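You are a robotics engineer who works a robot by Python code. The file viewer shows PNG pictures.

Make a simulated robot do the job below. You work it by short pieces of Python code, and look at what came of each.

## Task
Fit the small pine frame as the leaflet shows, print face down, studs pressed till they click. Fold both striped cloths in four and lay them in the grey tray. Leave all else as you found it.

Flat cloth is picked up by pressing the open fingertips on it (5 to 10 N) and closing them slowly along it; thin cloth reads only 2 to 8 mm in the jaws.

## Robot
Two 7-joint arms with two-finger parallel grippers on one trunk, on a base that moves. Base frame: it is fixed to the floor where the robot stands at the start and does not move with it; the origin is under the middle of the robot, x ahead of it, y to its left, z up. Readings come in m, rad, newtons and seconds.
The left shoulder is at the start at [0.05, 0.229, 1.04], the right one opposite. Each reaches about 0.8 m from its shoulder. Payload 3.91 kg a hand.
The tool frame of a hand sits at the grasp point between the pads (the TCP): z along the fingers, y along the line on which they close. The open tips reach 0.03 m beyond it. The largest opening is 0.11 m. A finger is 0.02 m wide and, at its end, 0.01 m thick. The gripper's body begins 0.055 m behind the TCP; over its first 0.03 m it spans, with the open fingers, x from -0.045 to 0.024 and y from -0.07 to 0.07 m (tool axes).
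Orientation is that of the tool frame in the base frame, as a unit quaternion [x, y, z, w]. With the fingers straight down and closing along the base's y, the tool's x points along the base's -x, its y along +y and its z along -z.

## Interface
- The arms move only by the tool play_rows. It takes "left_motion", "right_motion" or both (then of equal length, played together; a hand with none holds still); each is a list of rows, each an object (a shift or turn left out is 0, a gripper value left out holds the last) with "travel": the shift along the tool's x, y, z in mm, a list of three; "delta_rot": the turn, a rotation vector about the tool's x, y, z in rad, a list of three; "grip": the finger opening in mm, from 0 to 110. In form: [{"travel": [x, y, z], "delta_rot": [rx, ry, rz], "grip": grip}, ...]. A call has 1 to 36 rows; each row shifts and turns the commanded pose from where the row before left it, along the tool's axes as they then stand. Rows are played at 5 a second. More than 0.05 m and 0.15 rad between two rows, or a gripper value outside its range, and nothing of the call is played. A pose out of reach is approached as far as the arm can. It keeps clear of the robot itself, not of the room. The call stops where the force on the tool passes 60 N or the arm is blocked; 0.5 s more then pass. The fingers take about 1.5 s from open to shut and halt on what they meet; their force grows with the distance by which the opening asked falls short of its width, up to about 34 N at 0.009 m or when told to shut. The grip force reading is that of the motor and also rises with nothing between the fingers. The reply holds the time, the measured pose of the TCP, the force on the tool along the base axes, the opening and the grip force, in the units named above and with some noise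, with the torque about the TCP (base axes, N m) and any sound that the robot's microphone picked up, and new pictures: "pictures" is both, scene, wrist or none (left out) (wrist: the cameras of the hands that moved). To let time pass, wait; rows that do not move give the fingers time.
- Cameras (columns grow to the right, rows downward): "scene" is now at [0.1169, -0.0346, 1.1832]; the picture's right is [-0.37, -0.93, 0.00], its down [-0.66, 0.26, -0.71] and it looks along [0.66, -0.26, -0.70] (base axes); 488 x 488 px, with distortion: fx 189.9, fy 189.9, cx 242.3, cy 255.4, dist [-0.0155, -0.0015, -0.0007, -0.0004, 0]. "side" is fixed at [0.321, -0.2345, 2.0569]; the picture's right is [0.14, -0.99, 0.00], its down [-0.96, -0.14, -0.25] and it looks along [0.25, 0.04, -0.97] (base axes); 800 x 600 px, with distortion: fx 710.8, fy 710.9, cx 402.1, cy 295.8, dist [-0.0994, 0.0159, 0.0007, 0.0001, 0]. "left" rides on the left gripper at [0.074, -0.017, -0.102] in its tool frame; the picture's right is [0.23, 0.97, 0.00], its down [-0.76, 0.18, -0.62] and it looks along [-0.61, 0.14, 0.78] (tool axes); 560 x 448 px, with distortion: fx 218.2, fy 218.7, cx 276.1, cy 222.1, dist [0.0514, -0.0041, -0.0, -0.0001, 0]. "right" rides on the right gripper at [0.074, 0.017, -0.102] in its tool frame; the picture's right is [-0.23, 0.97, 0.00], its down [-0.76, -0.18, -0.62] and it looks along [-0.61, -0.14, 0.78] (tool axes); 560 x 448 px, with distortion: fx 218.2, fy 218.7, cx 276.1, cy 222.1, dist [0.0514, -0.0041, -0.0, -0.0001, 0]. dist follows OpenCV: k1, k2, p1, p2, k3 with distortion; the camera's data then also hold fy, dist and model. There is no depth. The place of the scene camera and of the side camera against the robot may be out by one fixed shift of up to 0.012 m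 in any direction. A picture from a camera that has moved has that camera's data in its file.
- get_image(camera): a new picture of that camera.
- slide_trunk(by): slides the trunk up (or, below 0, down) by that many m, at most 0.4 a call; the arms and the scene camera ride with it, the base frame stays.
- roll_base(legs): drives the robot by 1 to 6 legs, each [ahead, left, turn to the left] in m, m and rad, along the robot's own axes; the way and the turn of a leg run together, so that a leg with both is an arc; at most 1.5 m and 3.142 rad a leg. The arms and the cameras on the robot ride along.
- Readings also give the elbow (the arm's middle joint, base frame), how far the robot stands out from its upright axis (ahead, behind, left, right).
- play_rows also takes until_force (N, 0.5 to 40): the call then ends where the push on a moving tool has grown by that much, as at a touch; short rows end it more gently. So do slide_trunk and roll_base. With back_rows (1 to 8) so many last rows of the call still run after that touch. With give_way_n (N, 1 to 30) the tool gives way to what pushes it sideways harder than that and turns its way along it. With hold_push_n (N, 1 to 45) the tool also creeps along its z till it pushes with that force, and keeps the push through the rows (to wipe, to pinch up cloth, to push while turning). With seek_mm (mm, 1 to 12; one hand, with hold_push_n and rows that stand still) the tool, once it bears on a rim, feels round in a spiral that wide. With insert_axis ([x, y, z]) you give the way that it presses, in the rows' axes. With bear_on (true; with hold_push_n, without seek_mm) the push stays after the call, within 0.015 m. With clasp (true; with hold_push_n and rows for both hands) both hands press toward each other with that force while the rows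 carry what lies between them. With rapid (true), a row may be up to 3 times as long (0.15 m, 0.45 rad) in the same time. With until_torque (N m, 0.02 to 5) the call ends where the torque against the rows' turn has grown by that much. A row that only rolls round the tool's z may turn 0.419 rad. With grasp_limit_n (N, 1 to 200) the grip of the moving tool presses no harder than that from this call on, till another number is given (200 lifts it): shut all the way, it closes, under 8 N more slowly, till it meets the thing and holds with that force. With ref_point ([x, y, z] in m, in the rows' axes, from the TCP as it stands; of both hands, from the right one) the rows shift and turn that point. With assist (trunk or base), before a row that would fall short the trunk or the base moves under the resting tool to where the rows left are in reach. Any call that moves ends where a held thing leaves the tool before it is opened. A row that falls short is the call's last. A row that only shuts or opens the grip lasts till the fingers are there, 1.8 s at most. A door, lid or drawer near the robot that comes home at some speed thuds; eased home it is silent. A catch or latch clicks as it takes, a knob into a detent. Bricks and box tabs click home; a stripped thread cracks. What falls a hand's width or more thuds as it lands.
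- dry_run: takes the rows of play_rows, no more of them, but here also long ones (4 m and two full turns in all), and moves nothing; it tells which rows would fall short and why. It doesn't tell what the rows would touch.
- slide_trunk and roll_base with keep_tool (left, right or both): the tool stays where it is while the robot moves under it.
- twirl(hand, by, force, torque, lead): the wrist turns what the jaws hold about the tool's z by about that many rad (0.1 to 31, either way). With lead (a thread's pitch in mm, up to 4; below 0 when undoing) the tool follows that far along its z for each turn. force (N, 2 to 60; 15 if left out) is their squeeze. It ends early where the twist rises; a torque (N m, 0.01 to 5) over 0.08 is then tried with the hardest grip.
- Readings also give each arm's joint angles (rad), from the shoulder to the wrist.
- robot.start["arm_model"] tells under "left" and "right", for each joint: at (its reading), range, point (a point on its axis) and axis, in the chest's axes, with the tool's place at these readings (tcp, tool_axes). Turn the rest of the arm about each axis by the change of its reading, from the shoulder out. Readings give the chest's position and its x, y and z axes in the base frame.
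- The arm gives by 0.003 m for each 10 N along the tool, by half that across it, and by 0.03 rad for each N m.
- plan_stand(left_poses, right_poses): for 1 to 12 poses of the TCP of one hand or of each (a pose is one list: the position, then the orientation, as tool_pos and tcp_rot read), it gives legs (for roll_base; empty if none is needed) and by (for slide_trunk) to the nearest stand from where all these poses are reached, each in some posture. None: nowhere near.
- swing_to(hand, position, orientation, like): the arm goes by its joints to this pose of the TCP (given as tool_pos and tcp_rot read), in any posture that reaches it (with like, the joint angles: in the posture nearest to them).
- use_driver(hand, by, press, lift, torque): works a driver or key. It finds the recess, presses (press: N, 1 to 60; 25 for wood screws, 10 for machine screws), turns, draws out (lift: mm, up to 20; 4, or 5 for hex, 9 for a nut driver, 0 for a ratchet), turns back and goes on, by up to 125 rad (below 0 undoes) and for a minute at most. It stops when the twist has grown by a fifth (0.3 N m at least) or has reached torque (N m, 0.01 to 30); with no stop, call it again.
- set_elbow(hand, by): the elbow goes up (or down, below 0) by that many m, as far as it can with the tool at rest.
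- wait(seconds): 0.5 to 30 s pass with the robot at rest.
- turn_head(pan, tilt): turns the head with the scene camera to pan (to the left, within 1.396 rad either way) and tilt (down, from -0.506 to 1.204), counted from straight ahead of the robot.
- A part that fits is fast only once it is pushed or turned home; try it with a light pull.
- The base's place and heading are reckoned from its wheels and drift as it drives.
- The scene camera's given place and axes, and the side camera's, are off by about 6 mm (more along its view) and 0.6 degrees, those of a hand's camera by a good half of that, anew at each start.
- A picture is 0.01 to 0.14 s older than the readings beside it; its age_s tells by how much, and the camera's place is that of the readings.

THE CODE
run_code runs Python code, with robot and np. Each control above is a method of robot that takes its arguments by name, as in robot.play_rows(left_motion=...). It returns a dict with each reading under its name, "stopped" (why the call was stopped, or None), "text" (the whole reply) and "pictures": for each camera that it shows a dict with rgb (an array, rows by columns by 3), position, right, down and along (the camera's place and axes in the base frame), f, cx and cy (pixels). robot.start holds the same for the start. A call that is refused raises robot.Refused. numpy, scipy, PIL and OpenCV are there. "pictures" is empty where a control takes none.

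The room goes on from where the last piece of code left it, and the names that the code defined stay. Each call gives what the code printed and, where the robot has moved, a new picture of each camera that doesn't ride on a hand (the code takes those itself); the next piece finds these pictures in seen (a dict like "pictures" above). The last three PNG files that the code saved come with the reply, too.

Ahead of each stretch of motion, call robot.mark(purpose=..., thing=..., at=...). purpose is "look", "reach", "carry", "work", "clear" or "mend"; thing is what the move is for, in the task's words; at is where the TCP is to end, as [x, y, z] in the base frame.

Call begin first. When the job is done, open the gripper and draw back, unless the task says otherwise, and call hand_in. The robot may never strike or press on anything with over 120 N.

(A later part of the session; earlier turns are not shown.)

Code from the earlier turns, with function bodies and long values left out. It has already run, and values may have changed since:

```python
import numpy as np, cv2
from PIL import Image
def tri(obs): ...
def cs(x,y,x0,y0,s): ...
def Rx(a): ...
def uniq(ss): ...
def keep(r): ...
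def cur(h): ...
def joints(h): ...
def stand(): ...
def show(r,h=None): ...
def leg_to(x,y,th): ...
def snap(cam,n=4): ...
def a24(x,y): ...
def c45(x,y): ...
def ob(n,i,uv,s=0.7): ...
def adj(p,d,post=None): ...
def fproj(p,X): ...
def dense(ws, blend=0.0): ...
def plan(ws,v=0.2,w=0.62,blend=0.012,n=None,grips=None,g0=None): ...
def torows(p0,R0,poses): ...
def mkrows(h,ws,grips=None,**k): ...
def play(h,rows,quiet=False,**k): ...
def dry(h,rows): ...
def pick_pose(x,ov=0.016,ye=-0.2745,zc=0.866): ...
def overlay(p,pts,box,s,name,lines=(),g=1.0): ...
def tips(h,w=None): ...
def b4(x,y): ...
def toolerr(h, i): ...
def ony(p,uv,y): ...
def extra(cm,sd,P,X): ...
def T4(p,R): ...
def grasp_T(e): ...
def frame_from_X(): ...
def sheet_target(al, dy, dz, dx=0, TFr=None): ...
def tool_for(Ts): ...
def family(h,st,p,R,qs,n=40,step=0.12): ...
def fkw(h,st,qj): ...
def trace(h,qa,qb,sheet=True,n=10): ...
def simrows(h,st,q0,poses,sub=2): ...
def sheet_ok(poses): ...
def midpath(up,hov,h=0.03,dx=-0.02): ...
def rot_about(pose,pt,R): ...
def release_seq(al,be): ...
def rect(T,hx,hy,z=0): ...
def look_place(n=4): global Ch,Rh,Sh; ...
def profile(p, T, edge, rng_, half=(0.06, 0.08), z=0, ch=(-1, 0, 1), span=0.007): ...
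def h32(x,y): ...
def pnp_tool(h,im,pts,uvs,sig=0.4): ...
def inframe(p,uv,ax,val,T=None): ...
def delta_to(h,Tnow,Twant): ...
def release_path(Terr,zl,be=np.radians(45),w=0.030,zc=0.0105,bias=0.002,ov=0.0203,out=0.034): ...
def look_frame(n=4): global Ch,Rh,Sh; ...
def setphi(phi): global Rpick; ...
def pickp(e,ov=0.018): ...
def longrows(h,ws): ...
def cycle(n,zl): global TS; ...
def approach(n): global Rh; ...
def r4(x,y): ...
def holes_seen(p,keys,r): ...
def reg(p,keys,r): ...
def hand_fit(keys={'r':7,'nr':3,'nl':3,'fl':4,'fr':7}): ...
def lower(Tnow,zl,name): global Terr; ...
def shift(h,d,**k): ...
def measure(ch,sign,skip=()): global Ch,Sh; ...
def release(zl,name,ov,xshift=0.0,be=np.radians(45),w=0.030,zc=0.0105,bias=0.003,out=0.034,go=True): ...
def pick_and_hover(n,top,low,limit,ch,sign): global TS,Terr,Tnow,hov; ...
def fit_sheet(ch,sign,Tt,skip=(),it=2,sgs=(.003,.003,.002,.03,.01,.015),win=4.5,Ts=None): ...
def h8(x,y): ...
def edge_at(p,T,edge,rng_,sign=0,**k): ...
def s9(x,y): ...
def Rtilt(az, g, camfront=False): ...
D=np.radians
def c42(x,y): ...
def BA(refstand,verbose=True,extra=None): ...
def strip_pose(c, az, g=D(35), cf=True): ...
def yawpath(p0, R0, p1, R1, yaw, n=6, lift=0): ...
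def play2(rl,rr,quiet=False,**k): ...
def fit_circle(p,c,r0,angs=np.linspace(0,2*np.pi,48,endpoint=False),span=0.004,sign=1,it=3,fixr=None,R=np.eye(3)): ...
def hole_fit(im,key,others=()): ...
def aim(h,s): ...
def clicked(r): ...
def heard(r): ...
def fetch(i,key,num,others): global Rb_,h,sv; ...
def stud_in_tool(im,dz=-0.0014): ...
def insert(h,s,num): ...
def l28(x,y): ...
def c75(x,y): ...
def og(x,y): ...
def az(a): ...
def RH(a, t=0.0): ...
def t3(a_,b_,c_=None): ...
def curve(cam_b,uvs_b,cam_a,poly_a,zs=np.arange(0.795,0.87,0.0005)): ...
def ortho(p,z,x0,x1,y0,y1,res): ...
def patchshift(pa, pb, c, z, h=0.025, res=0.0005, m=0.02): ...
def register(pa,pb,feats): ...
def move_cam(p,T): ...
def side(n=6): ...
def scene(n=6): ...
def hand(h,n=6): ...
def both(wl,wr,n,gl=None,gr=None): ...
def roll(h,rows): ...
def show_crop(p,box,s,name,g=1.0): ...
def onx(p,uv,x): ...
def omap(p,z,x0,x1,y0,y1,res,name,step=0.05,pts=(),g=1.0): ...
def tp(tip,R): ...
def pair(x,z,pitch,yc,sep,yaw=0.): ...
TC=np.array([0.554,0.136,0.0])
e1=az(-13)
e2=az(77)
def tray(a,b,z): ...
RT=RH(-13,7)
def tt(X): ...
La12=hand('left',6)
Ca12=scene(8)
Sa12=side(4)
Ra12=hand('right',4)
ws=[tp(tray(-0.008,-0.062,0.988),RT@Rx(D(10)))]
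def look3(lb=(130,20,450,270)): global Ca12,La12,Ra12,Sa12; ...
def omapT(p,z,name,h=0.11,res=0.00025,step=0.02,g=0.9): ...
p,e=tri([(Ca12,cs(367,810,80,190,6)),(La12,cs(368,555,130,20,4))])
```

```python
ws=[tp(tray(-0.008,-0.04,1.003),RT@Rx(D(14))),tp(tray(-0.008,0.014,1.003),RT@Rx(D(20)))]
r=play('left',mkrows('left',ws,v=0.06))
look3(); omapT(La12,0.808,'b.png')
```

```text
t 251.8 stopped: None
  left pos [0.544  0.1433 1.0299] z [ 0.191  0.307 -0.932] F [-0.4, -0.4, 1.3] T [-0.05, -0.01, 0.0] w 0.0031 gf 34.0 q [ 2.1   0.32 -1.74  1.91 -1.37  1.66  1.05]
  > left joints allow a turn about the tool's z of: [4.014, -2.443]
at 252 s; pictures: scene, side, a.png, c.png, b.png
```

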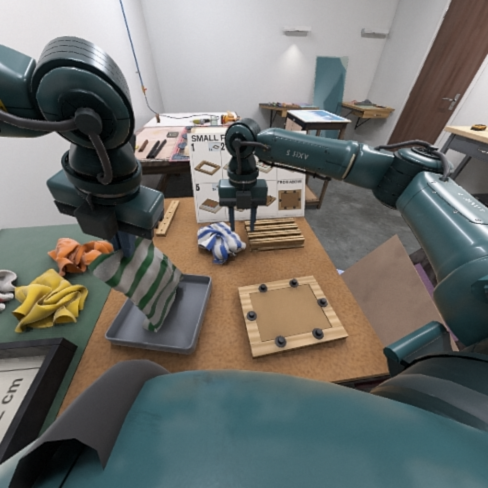

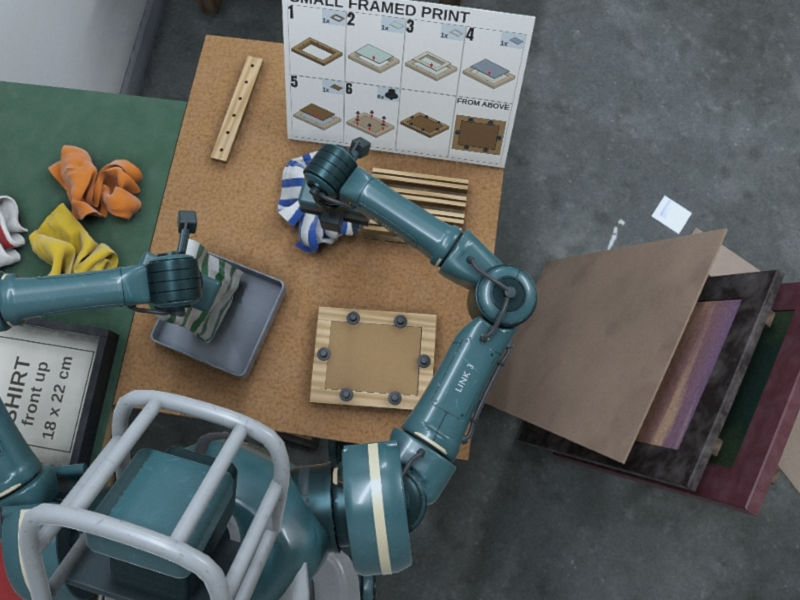

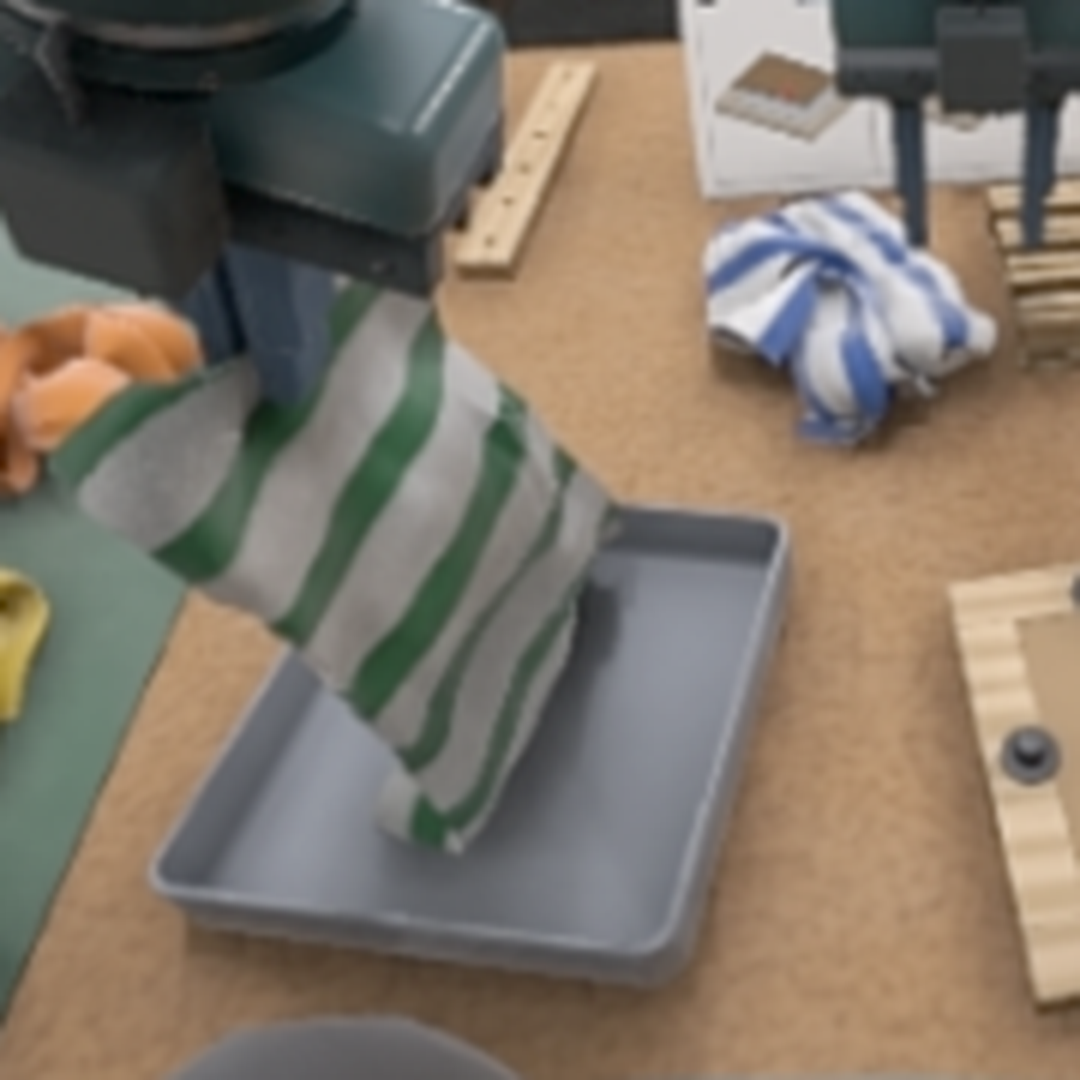

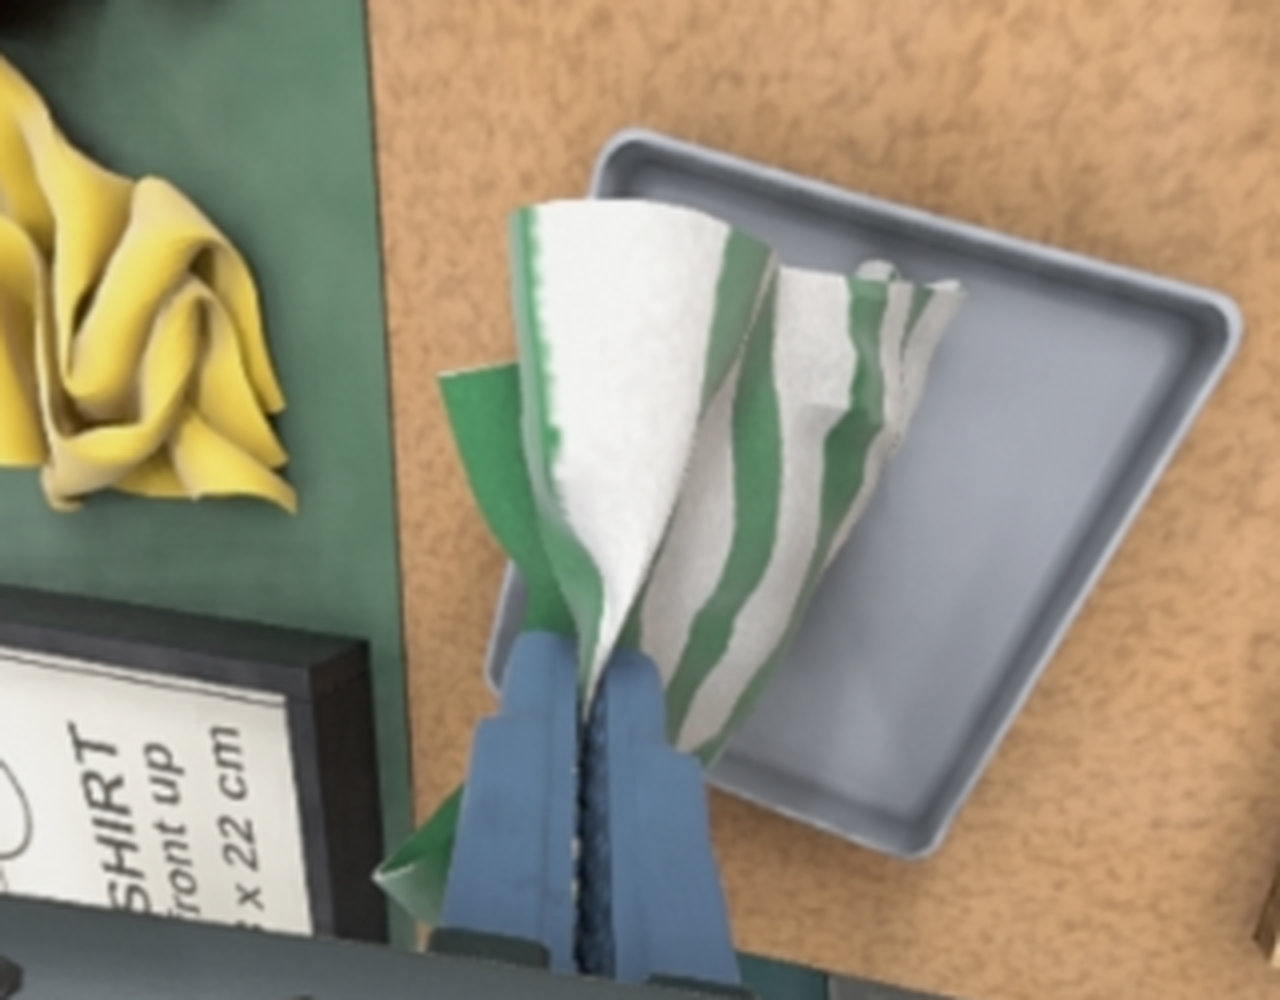

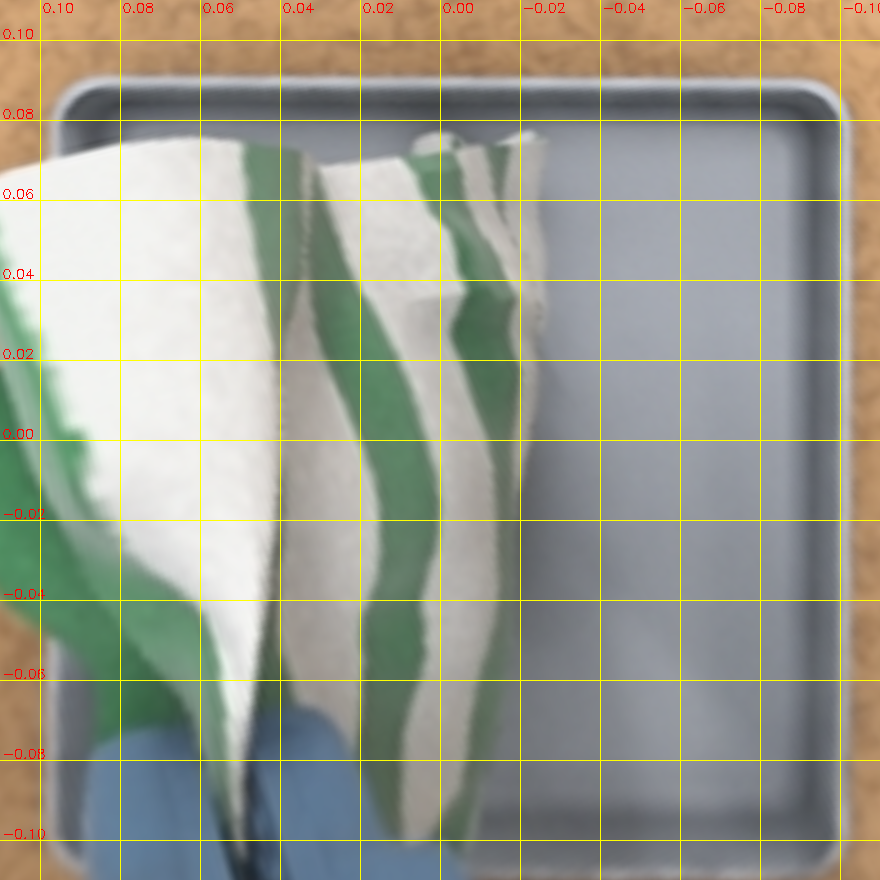

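```python
robot.mark(purpose='mend',thing='green striped cloth',at=tp(tray(-0.008,0.064,1.035),RT)[0].tolist())
ws=[tp(tray(-0.008,0.022,1.036),RT@Rx(D(20))),tp(tray(-0.008,0.064,1.036),RT@Rx(D(20)))]
r=play('left',mkrows('left',ws,v=0.06))
look3(); show_crop(Ca12,(20,120,260,370),4.5,'a.png',0.75); show_crop(Sa12,(60,170,320,400),4.5,'b.png',0.8)
```

```text
t 253.9 stopped: None
  left pos [0.5549 0.1909 1.0626] z [ 0.184  0.303 -0.935] F [0.0, -0.1, 1.2] T [-0.08, 0.03, 0.02] w 0.0031 gf 33.5 q [ 2.13  0.45 -1.72  1.87 -1.37  1.72  0.88]
  > left joints allow a turn about the tool's z of: [3.84, -2.443]
at 255 s; pictures: scene, side, c.png, a.png, b.png
```

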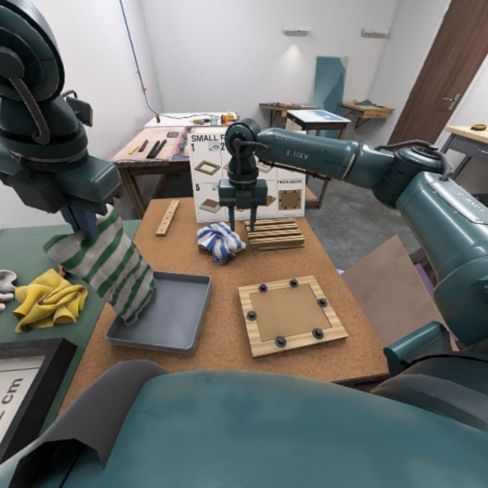

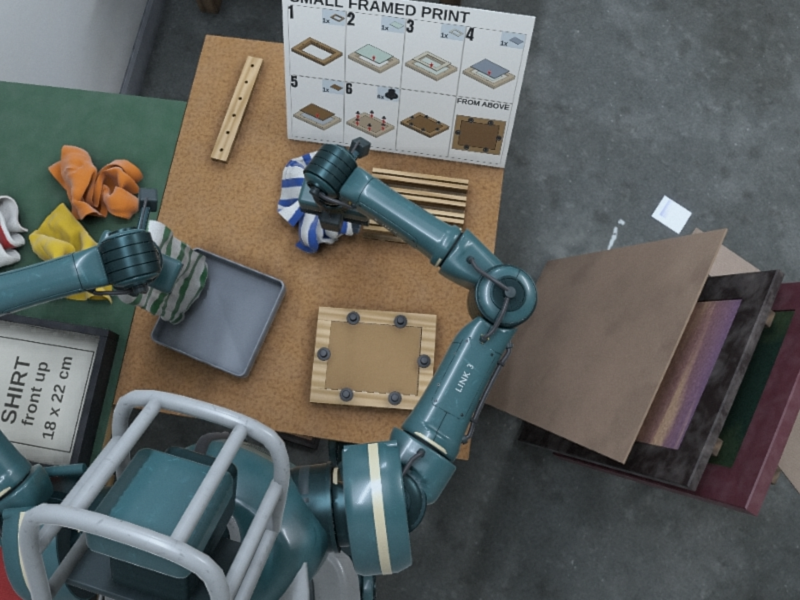

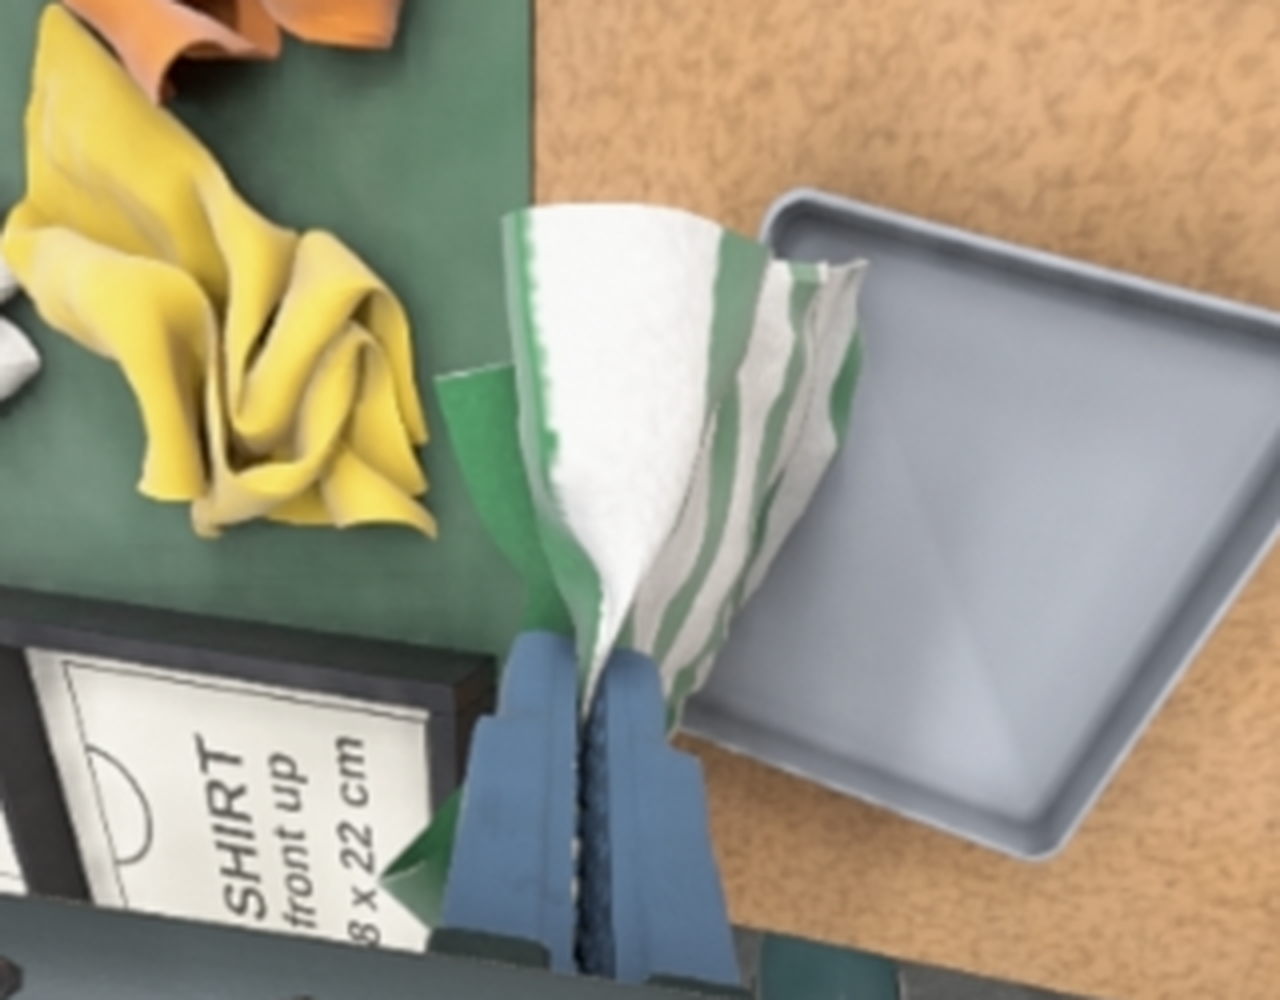

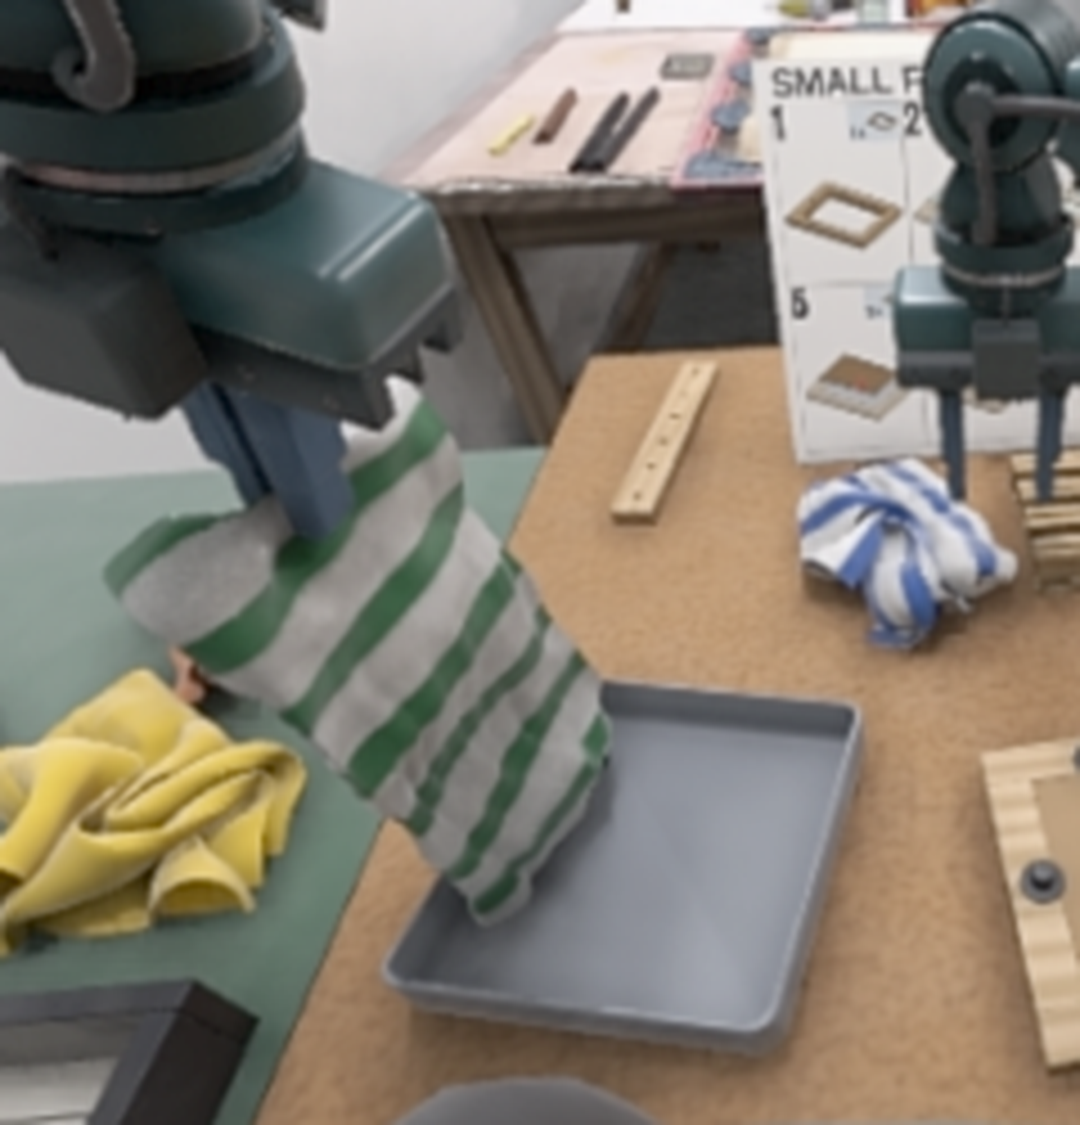

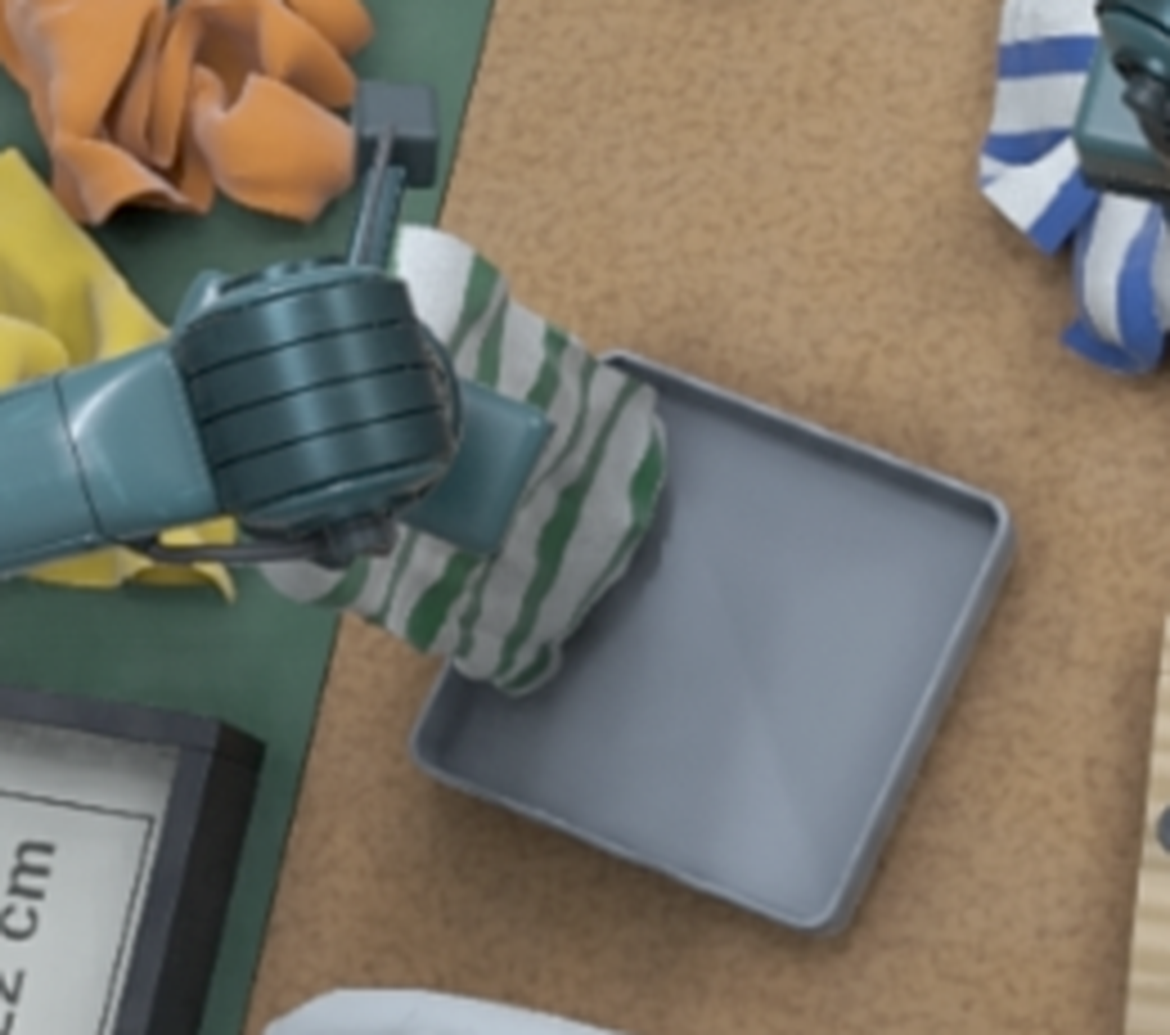

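```python
robot.mark(purpose='work',thing='green striped cloth',at=tp(tray(-0.008,0.035,0.825),RT)[0].tolist())
ws=[tp(tray(-0.008,0.042,1.021),RT@Rx(D(18))),tp(tray(-0.008,0.007,1.0),RT@Rx(D(14))),tp(tray(-0.008,-0.024,0.970),RT@Rx(D(9))),tp(tray(-0.008,-0.044,0.93),RT@Rx(D(4)))]
r=play('left',mkrows('left',ws,v=0.065))
look3((60,0,380,250)); omapT(La12,0.808,'b.png')
```

```text
t 257.9 stopped: None
  left pos [0.5335 0.0936 0.9585] z [ 0.137  0.043 -0.99 ] F [0.4, 0.1, 1.2] T [0.02, 0.08, 0.01] w 0.0031 gf 34.1 q [ 1.92  0.32 -1.73  1.97 -1.43  1.41  1.13]
  > left joints allow a turn about the tool's z of: [4.014, -1.92]
at 258 s; pictures: scene, side, a.png, c.png, b.png
```

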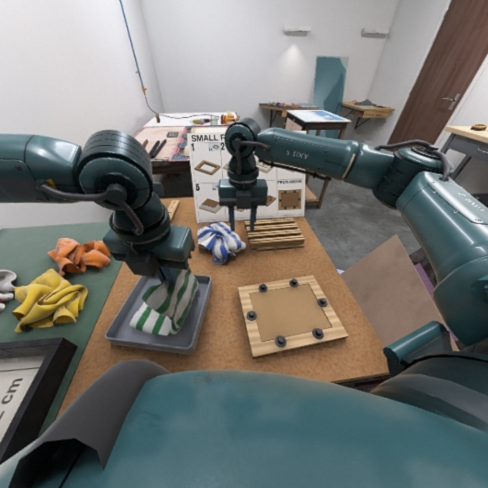

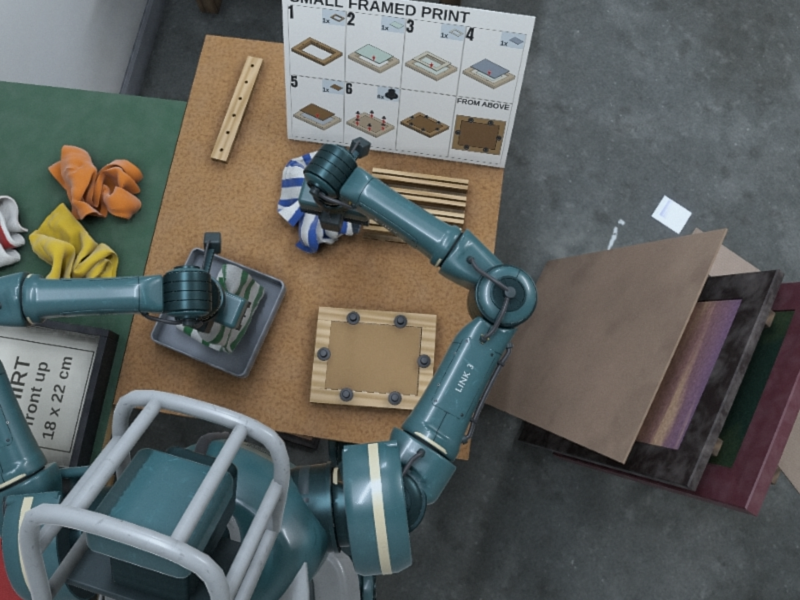

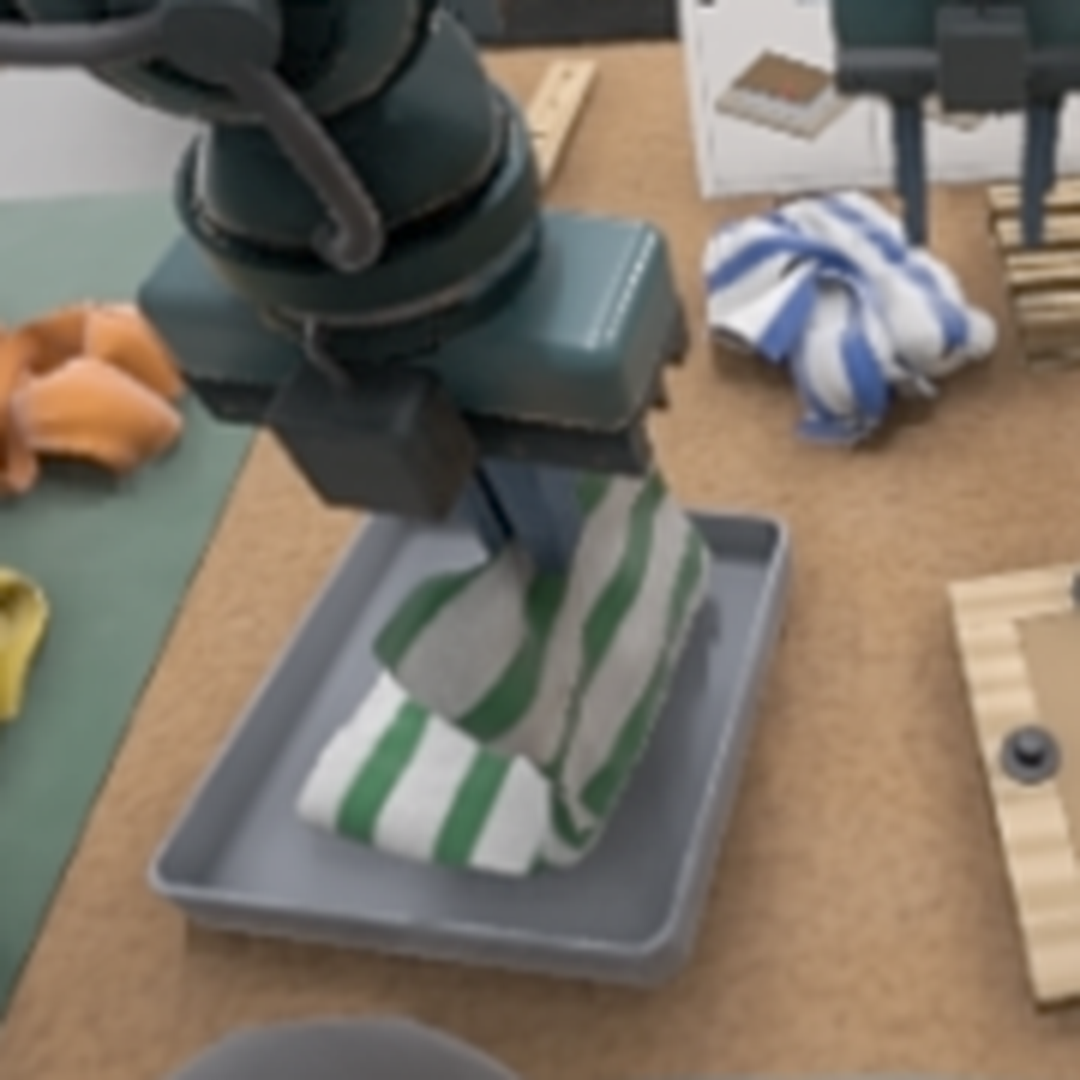

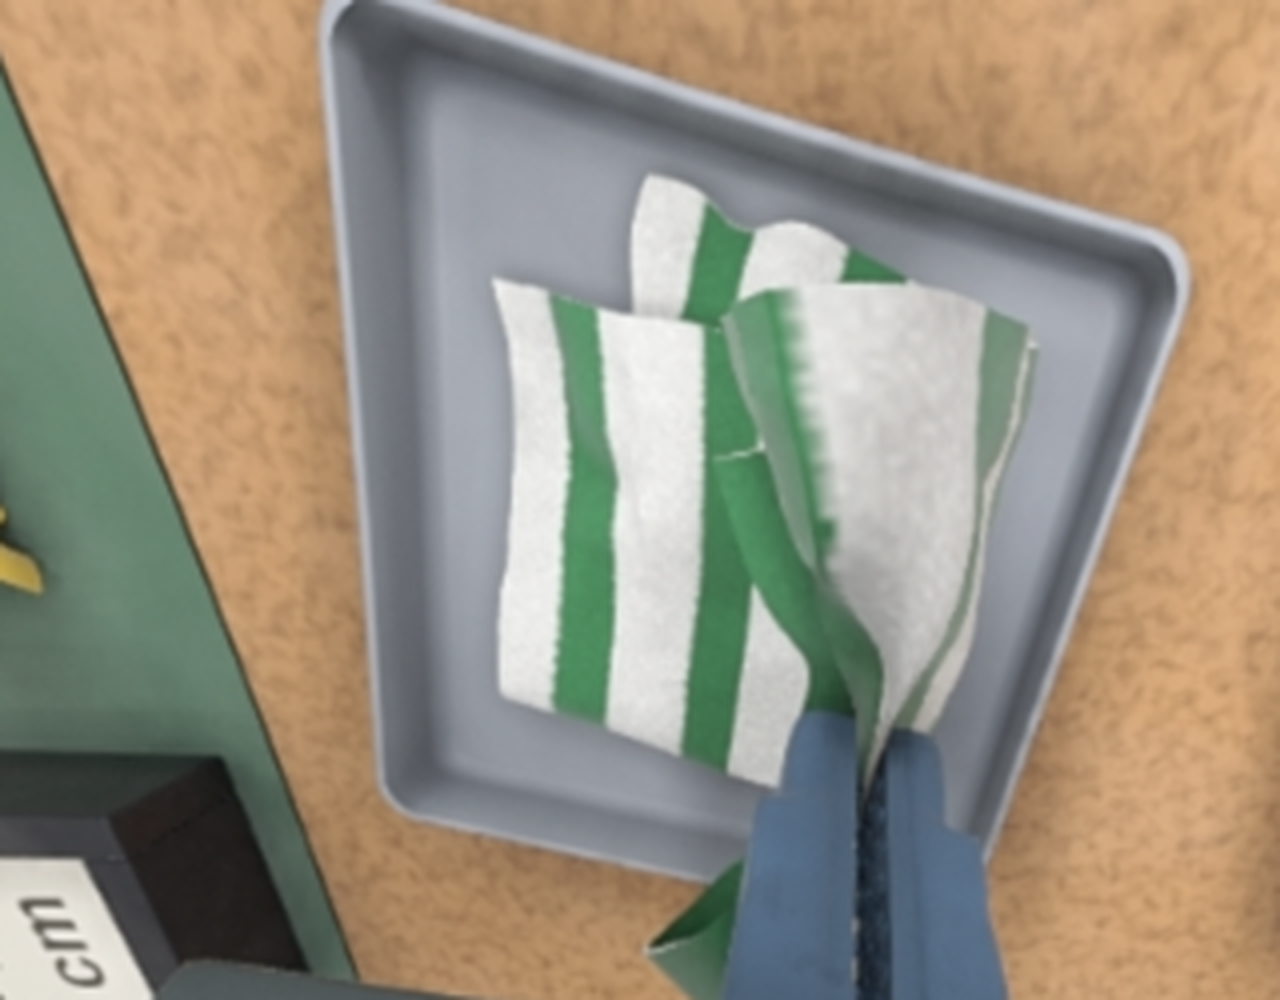

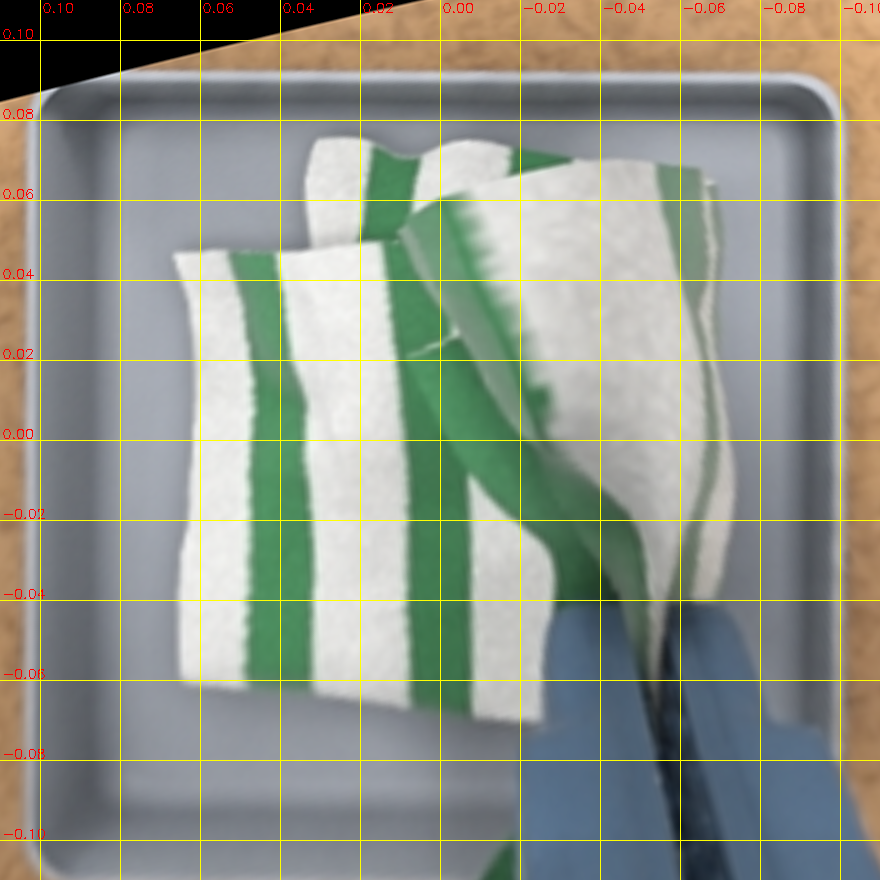

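```python
ws=[tp(tray(-0.003,-0.005,0.905),RT@Rx(D(12))),tp(tray(0.001,0.022,0.872),RT@Rx(D(16))),tp(tray(0.002,0.018,0.826),RT@Rx(D(14)))]
r=play('left',mkrows('left',ws,v=0.06))
look3((130,0,450,280)); omapT(La12,0.815,'b.png')
```

```text
t 261.2 stopped: None
  left pos [0.5554 0.1464 0.8537] z [ 0.167  0.208 -0.964] F [-0.1, -0.1, 1.4] T [-0.03, 0.0, 0.01] w 0.0031 gf 33.7 q [ 1.78  0.31 -1.98  1.93 -1.72  1.35  1.16]
  > left joints allow a turn about the tool's z of: [4.189, -1.92]
at 261 s; pictures: scene, side, a.png, c.png, b.png
```

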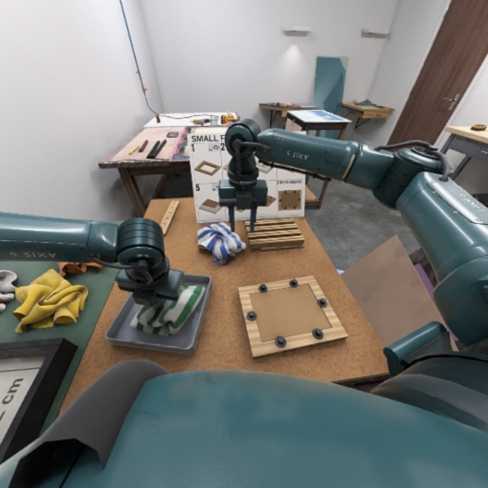

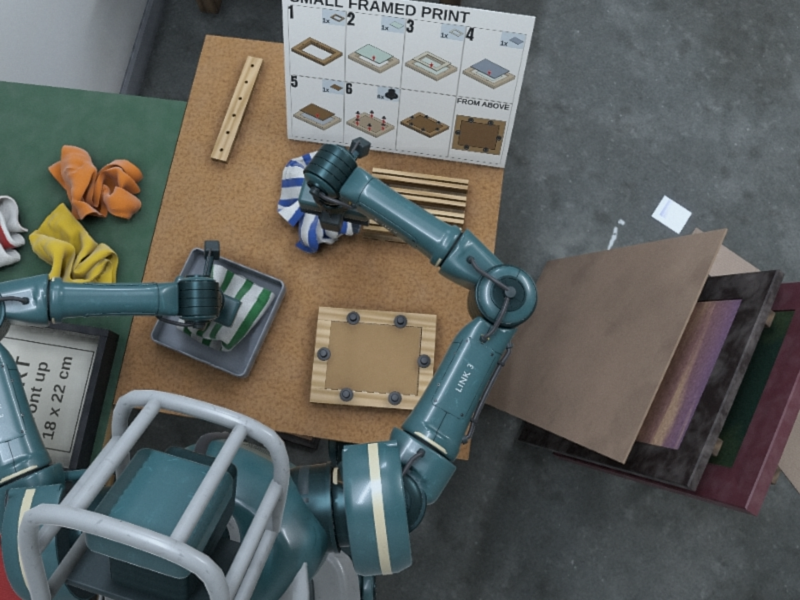

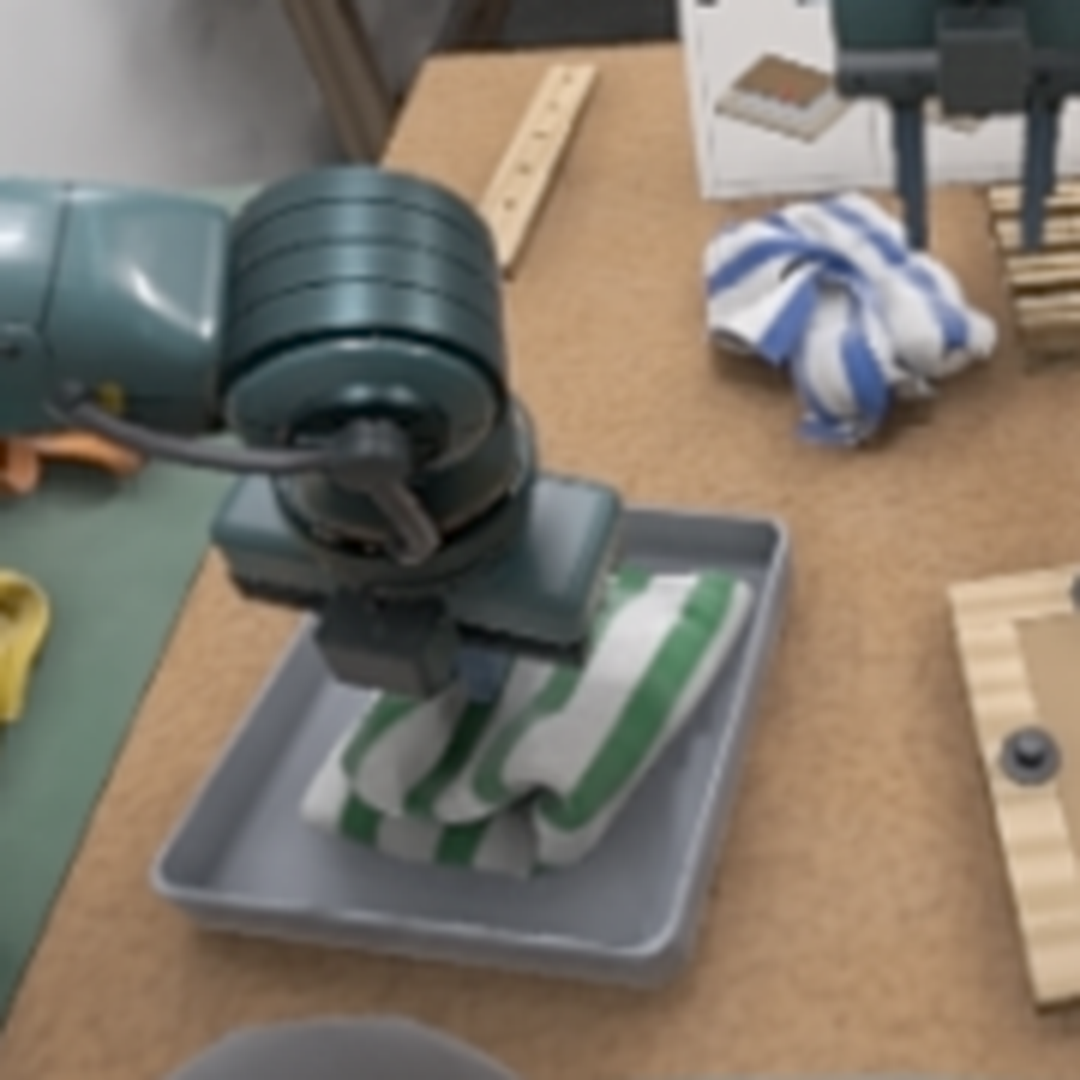

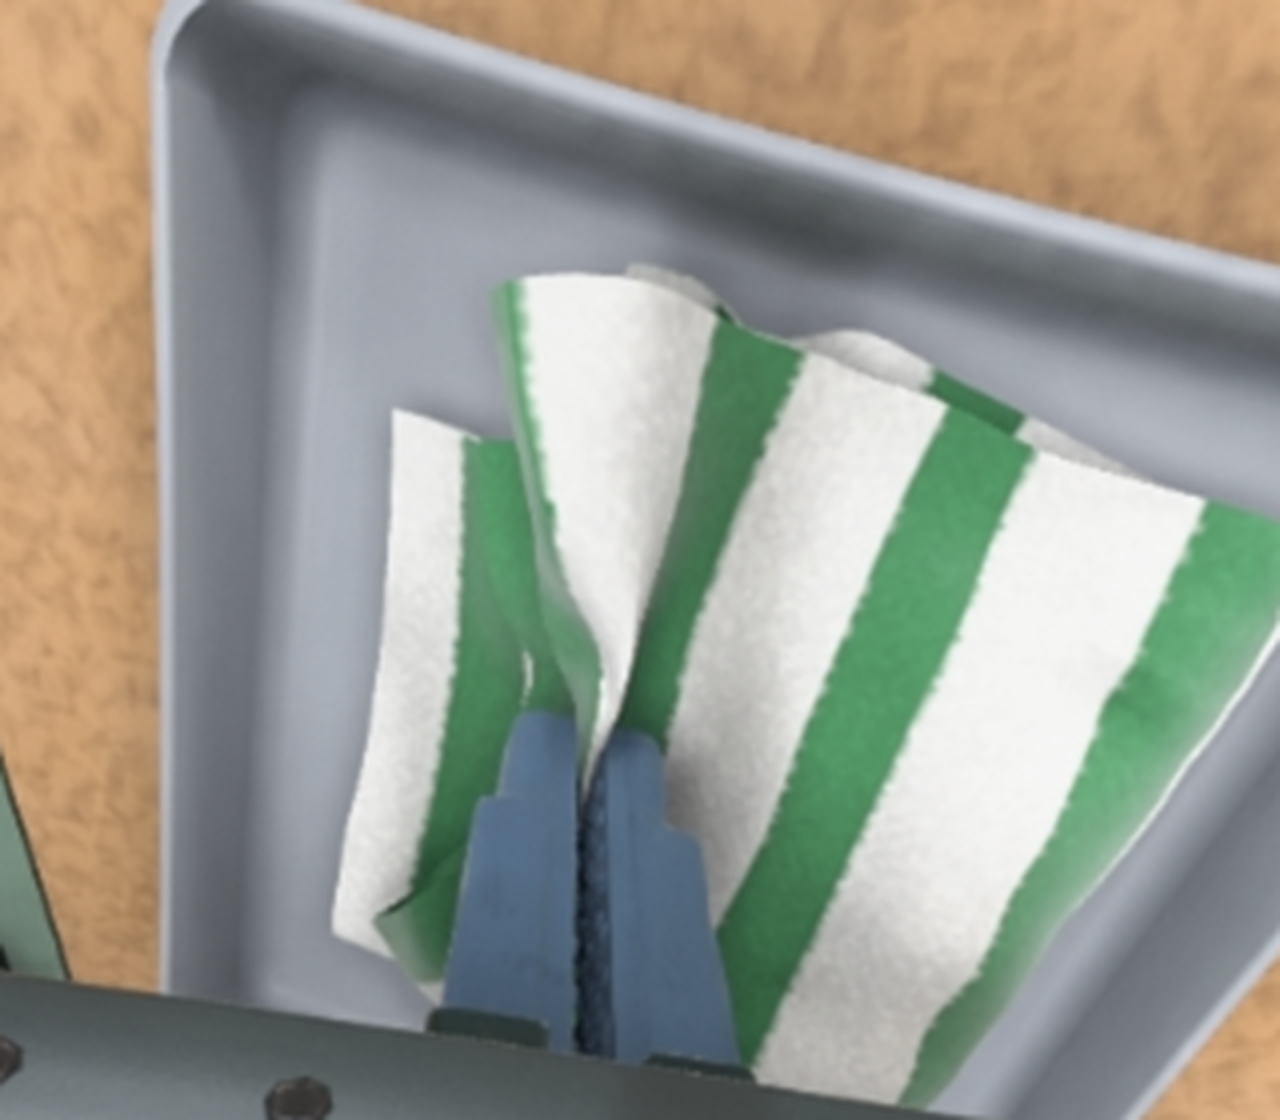

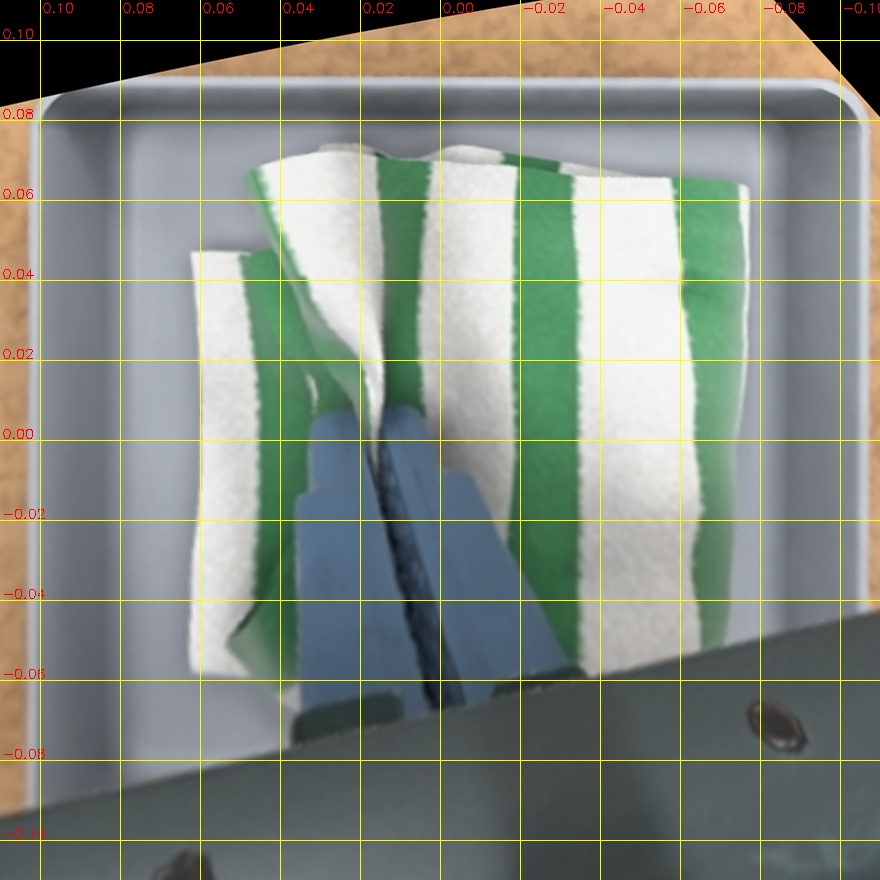

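```python
rows=mkrows('left',[tp(tray(0.002,0.024,0.816),RT@Rx(D(6)))],n=3)
r=play('left',rows,quiet=True)
robot.mark(purpose='clear',thing='green striped cloth',at=tp(tray(0.004,0.04,0.92),RT)[0].tolist())
rows=mkrows('left',[tp(tray(0.002,0.040,0.813),RT@Rx(D(2)))],n=3)
for r_,g in zip(rows,(14,26,36)): r_['grip']=g
rows+=[{},{}]
r=play('left',rows,quiet=True)
Lx=hand('left',4); show_crop(Lx,(130,0,450,280),4,'a.png',0.9)
r=play('left',mkrows('left',[tp(tray(0.004,0.042,0.87),RT),tp(tray(0.03,0.03,0.93),RT)],v=0.15))
La12=hand('left',6); Ca12=scene(8); Sa12=side(4)
show_crop(Ca12,(90,250,230,365),8,'b.png',0.8); omapT(La12,0.815,'c.png')
```

```text
t 264.8 stopped: None
  left pos [0.5856 0.1594 0.958 ] z [ 0.12  -0.026 -0.992] F [0.2, 0.1, 0.3] T [-0.01, 0.03, -0.01] w 0.0357 gf 0.0 q [ 1.9   0.48 -1.79  1.82 -1.39  1.36  0.81]
  > left joints allow a turn about the tool's z of: [3.84, -2.618]
at 265 s; pictures: scene, side, a.png, b.png, c.png
```

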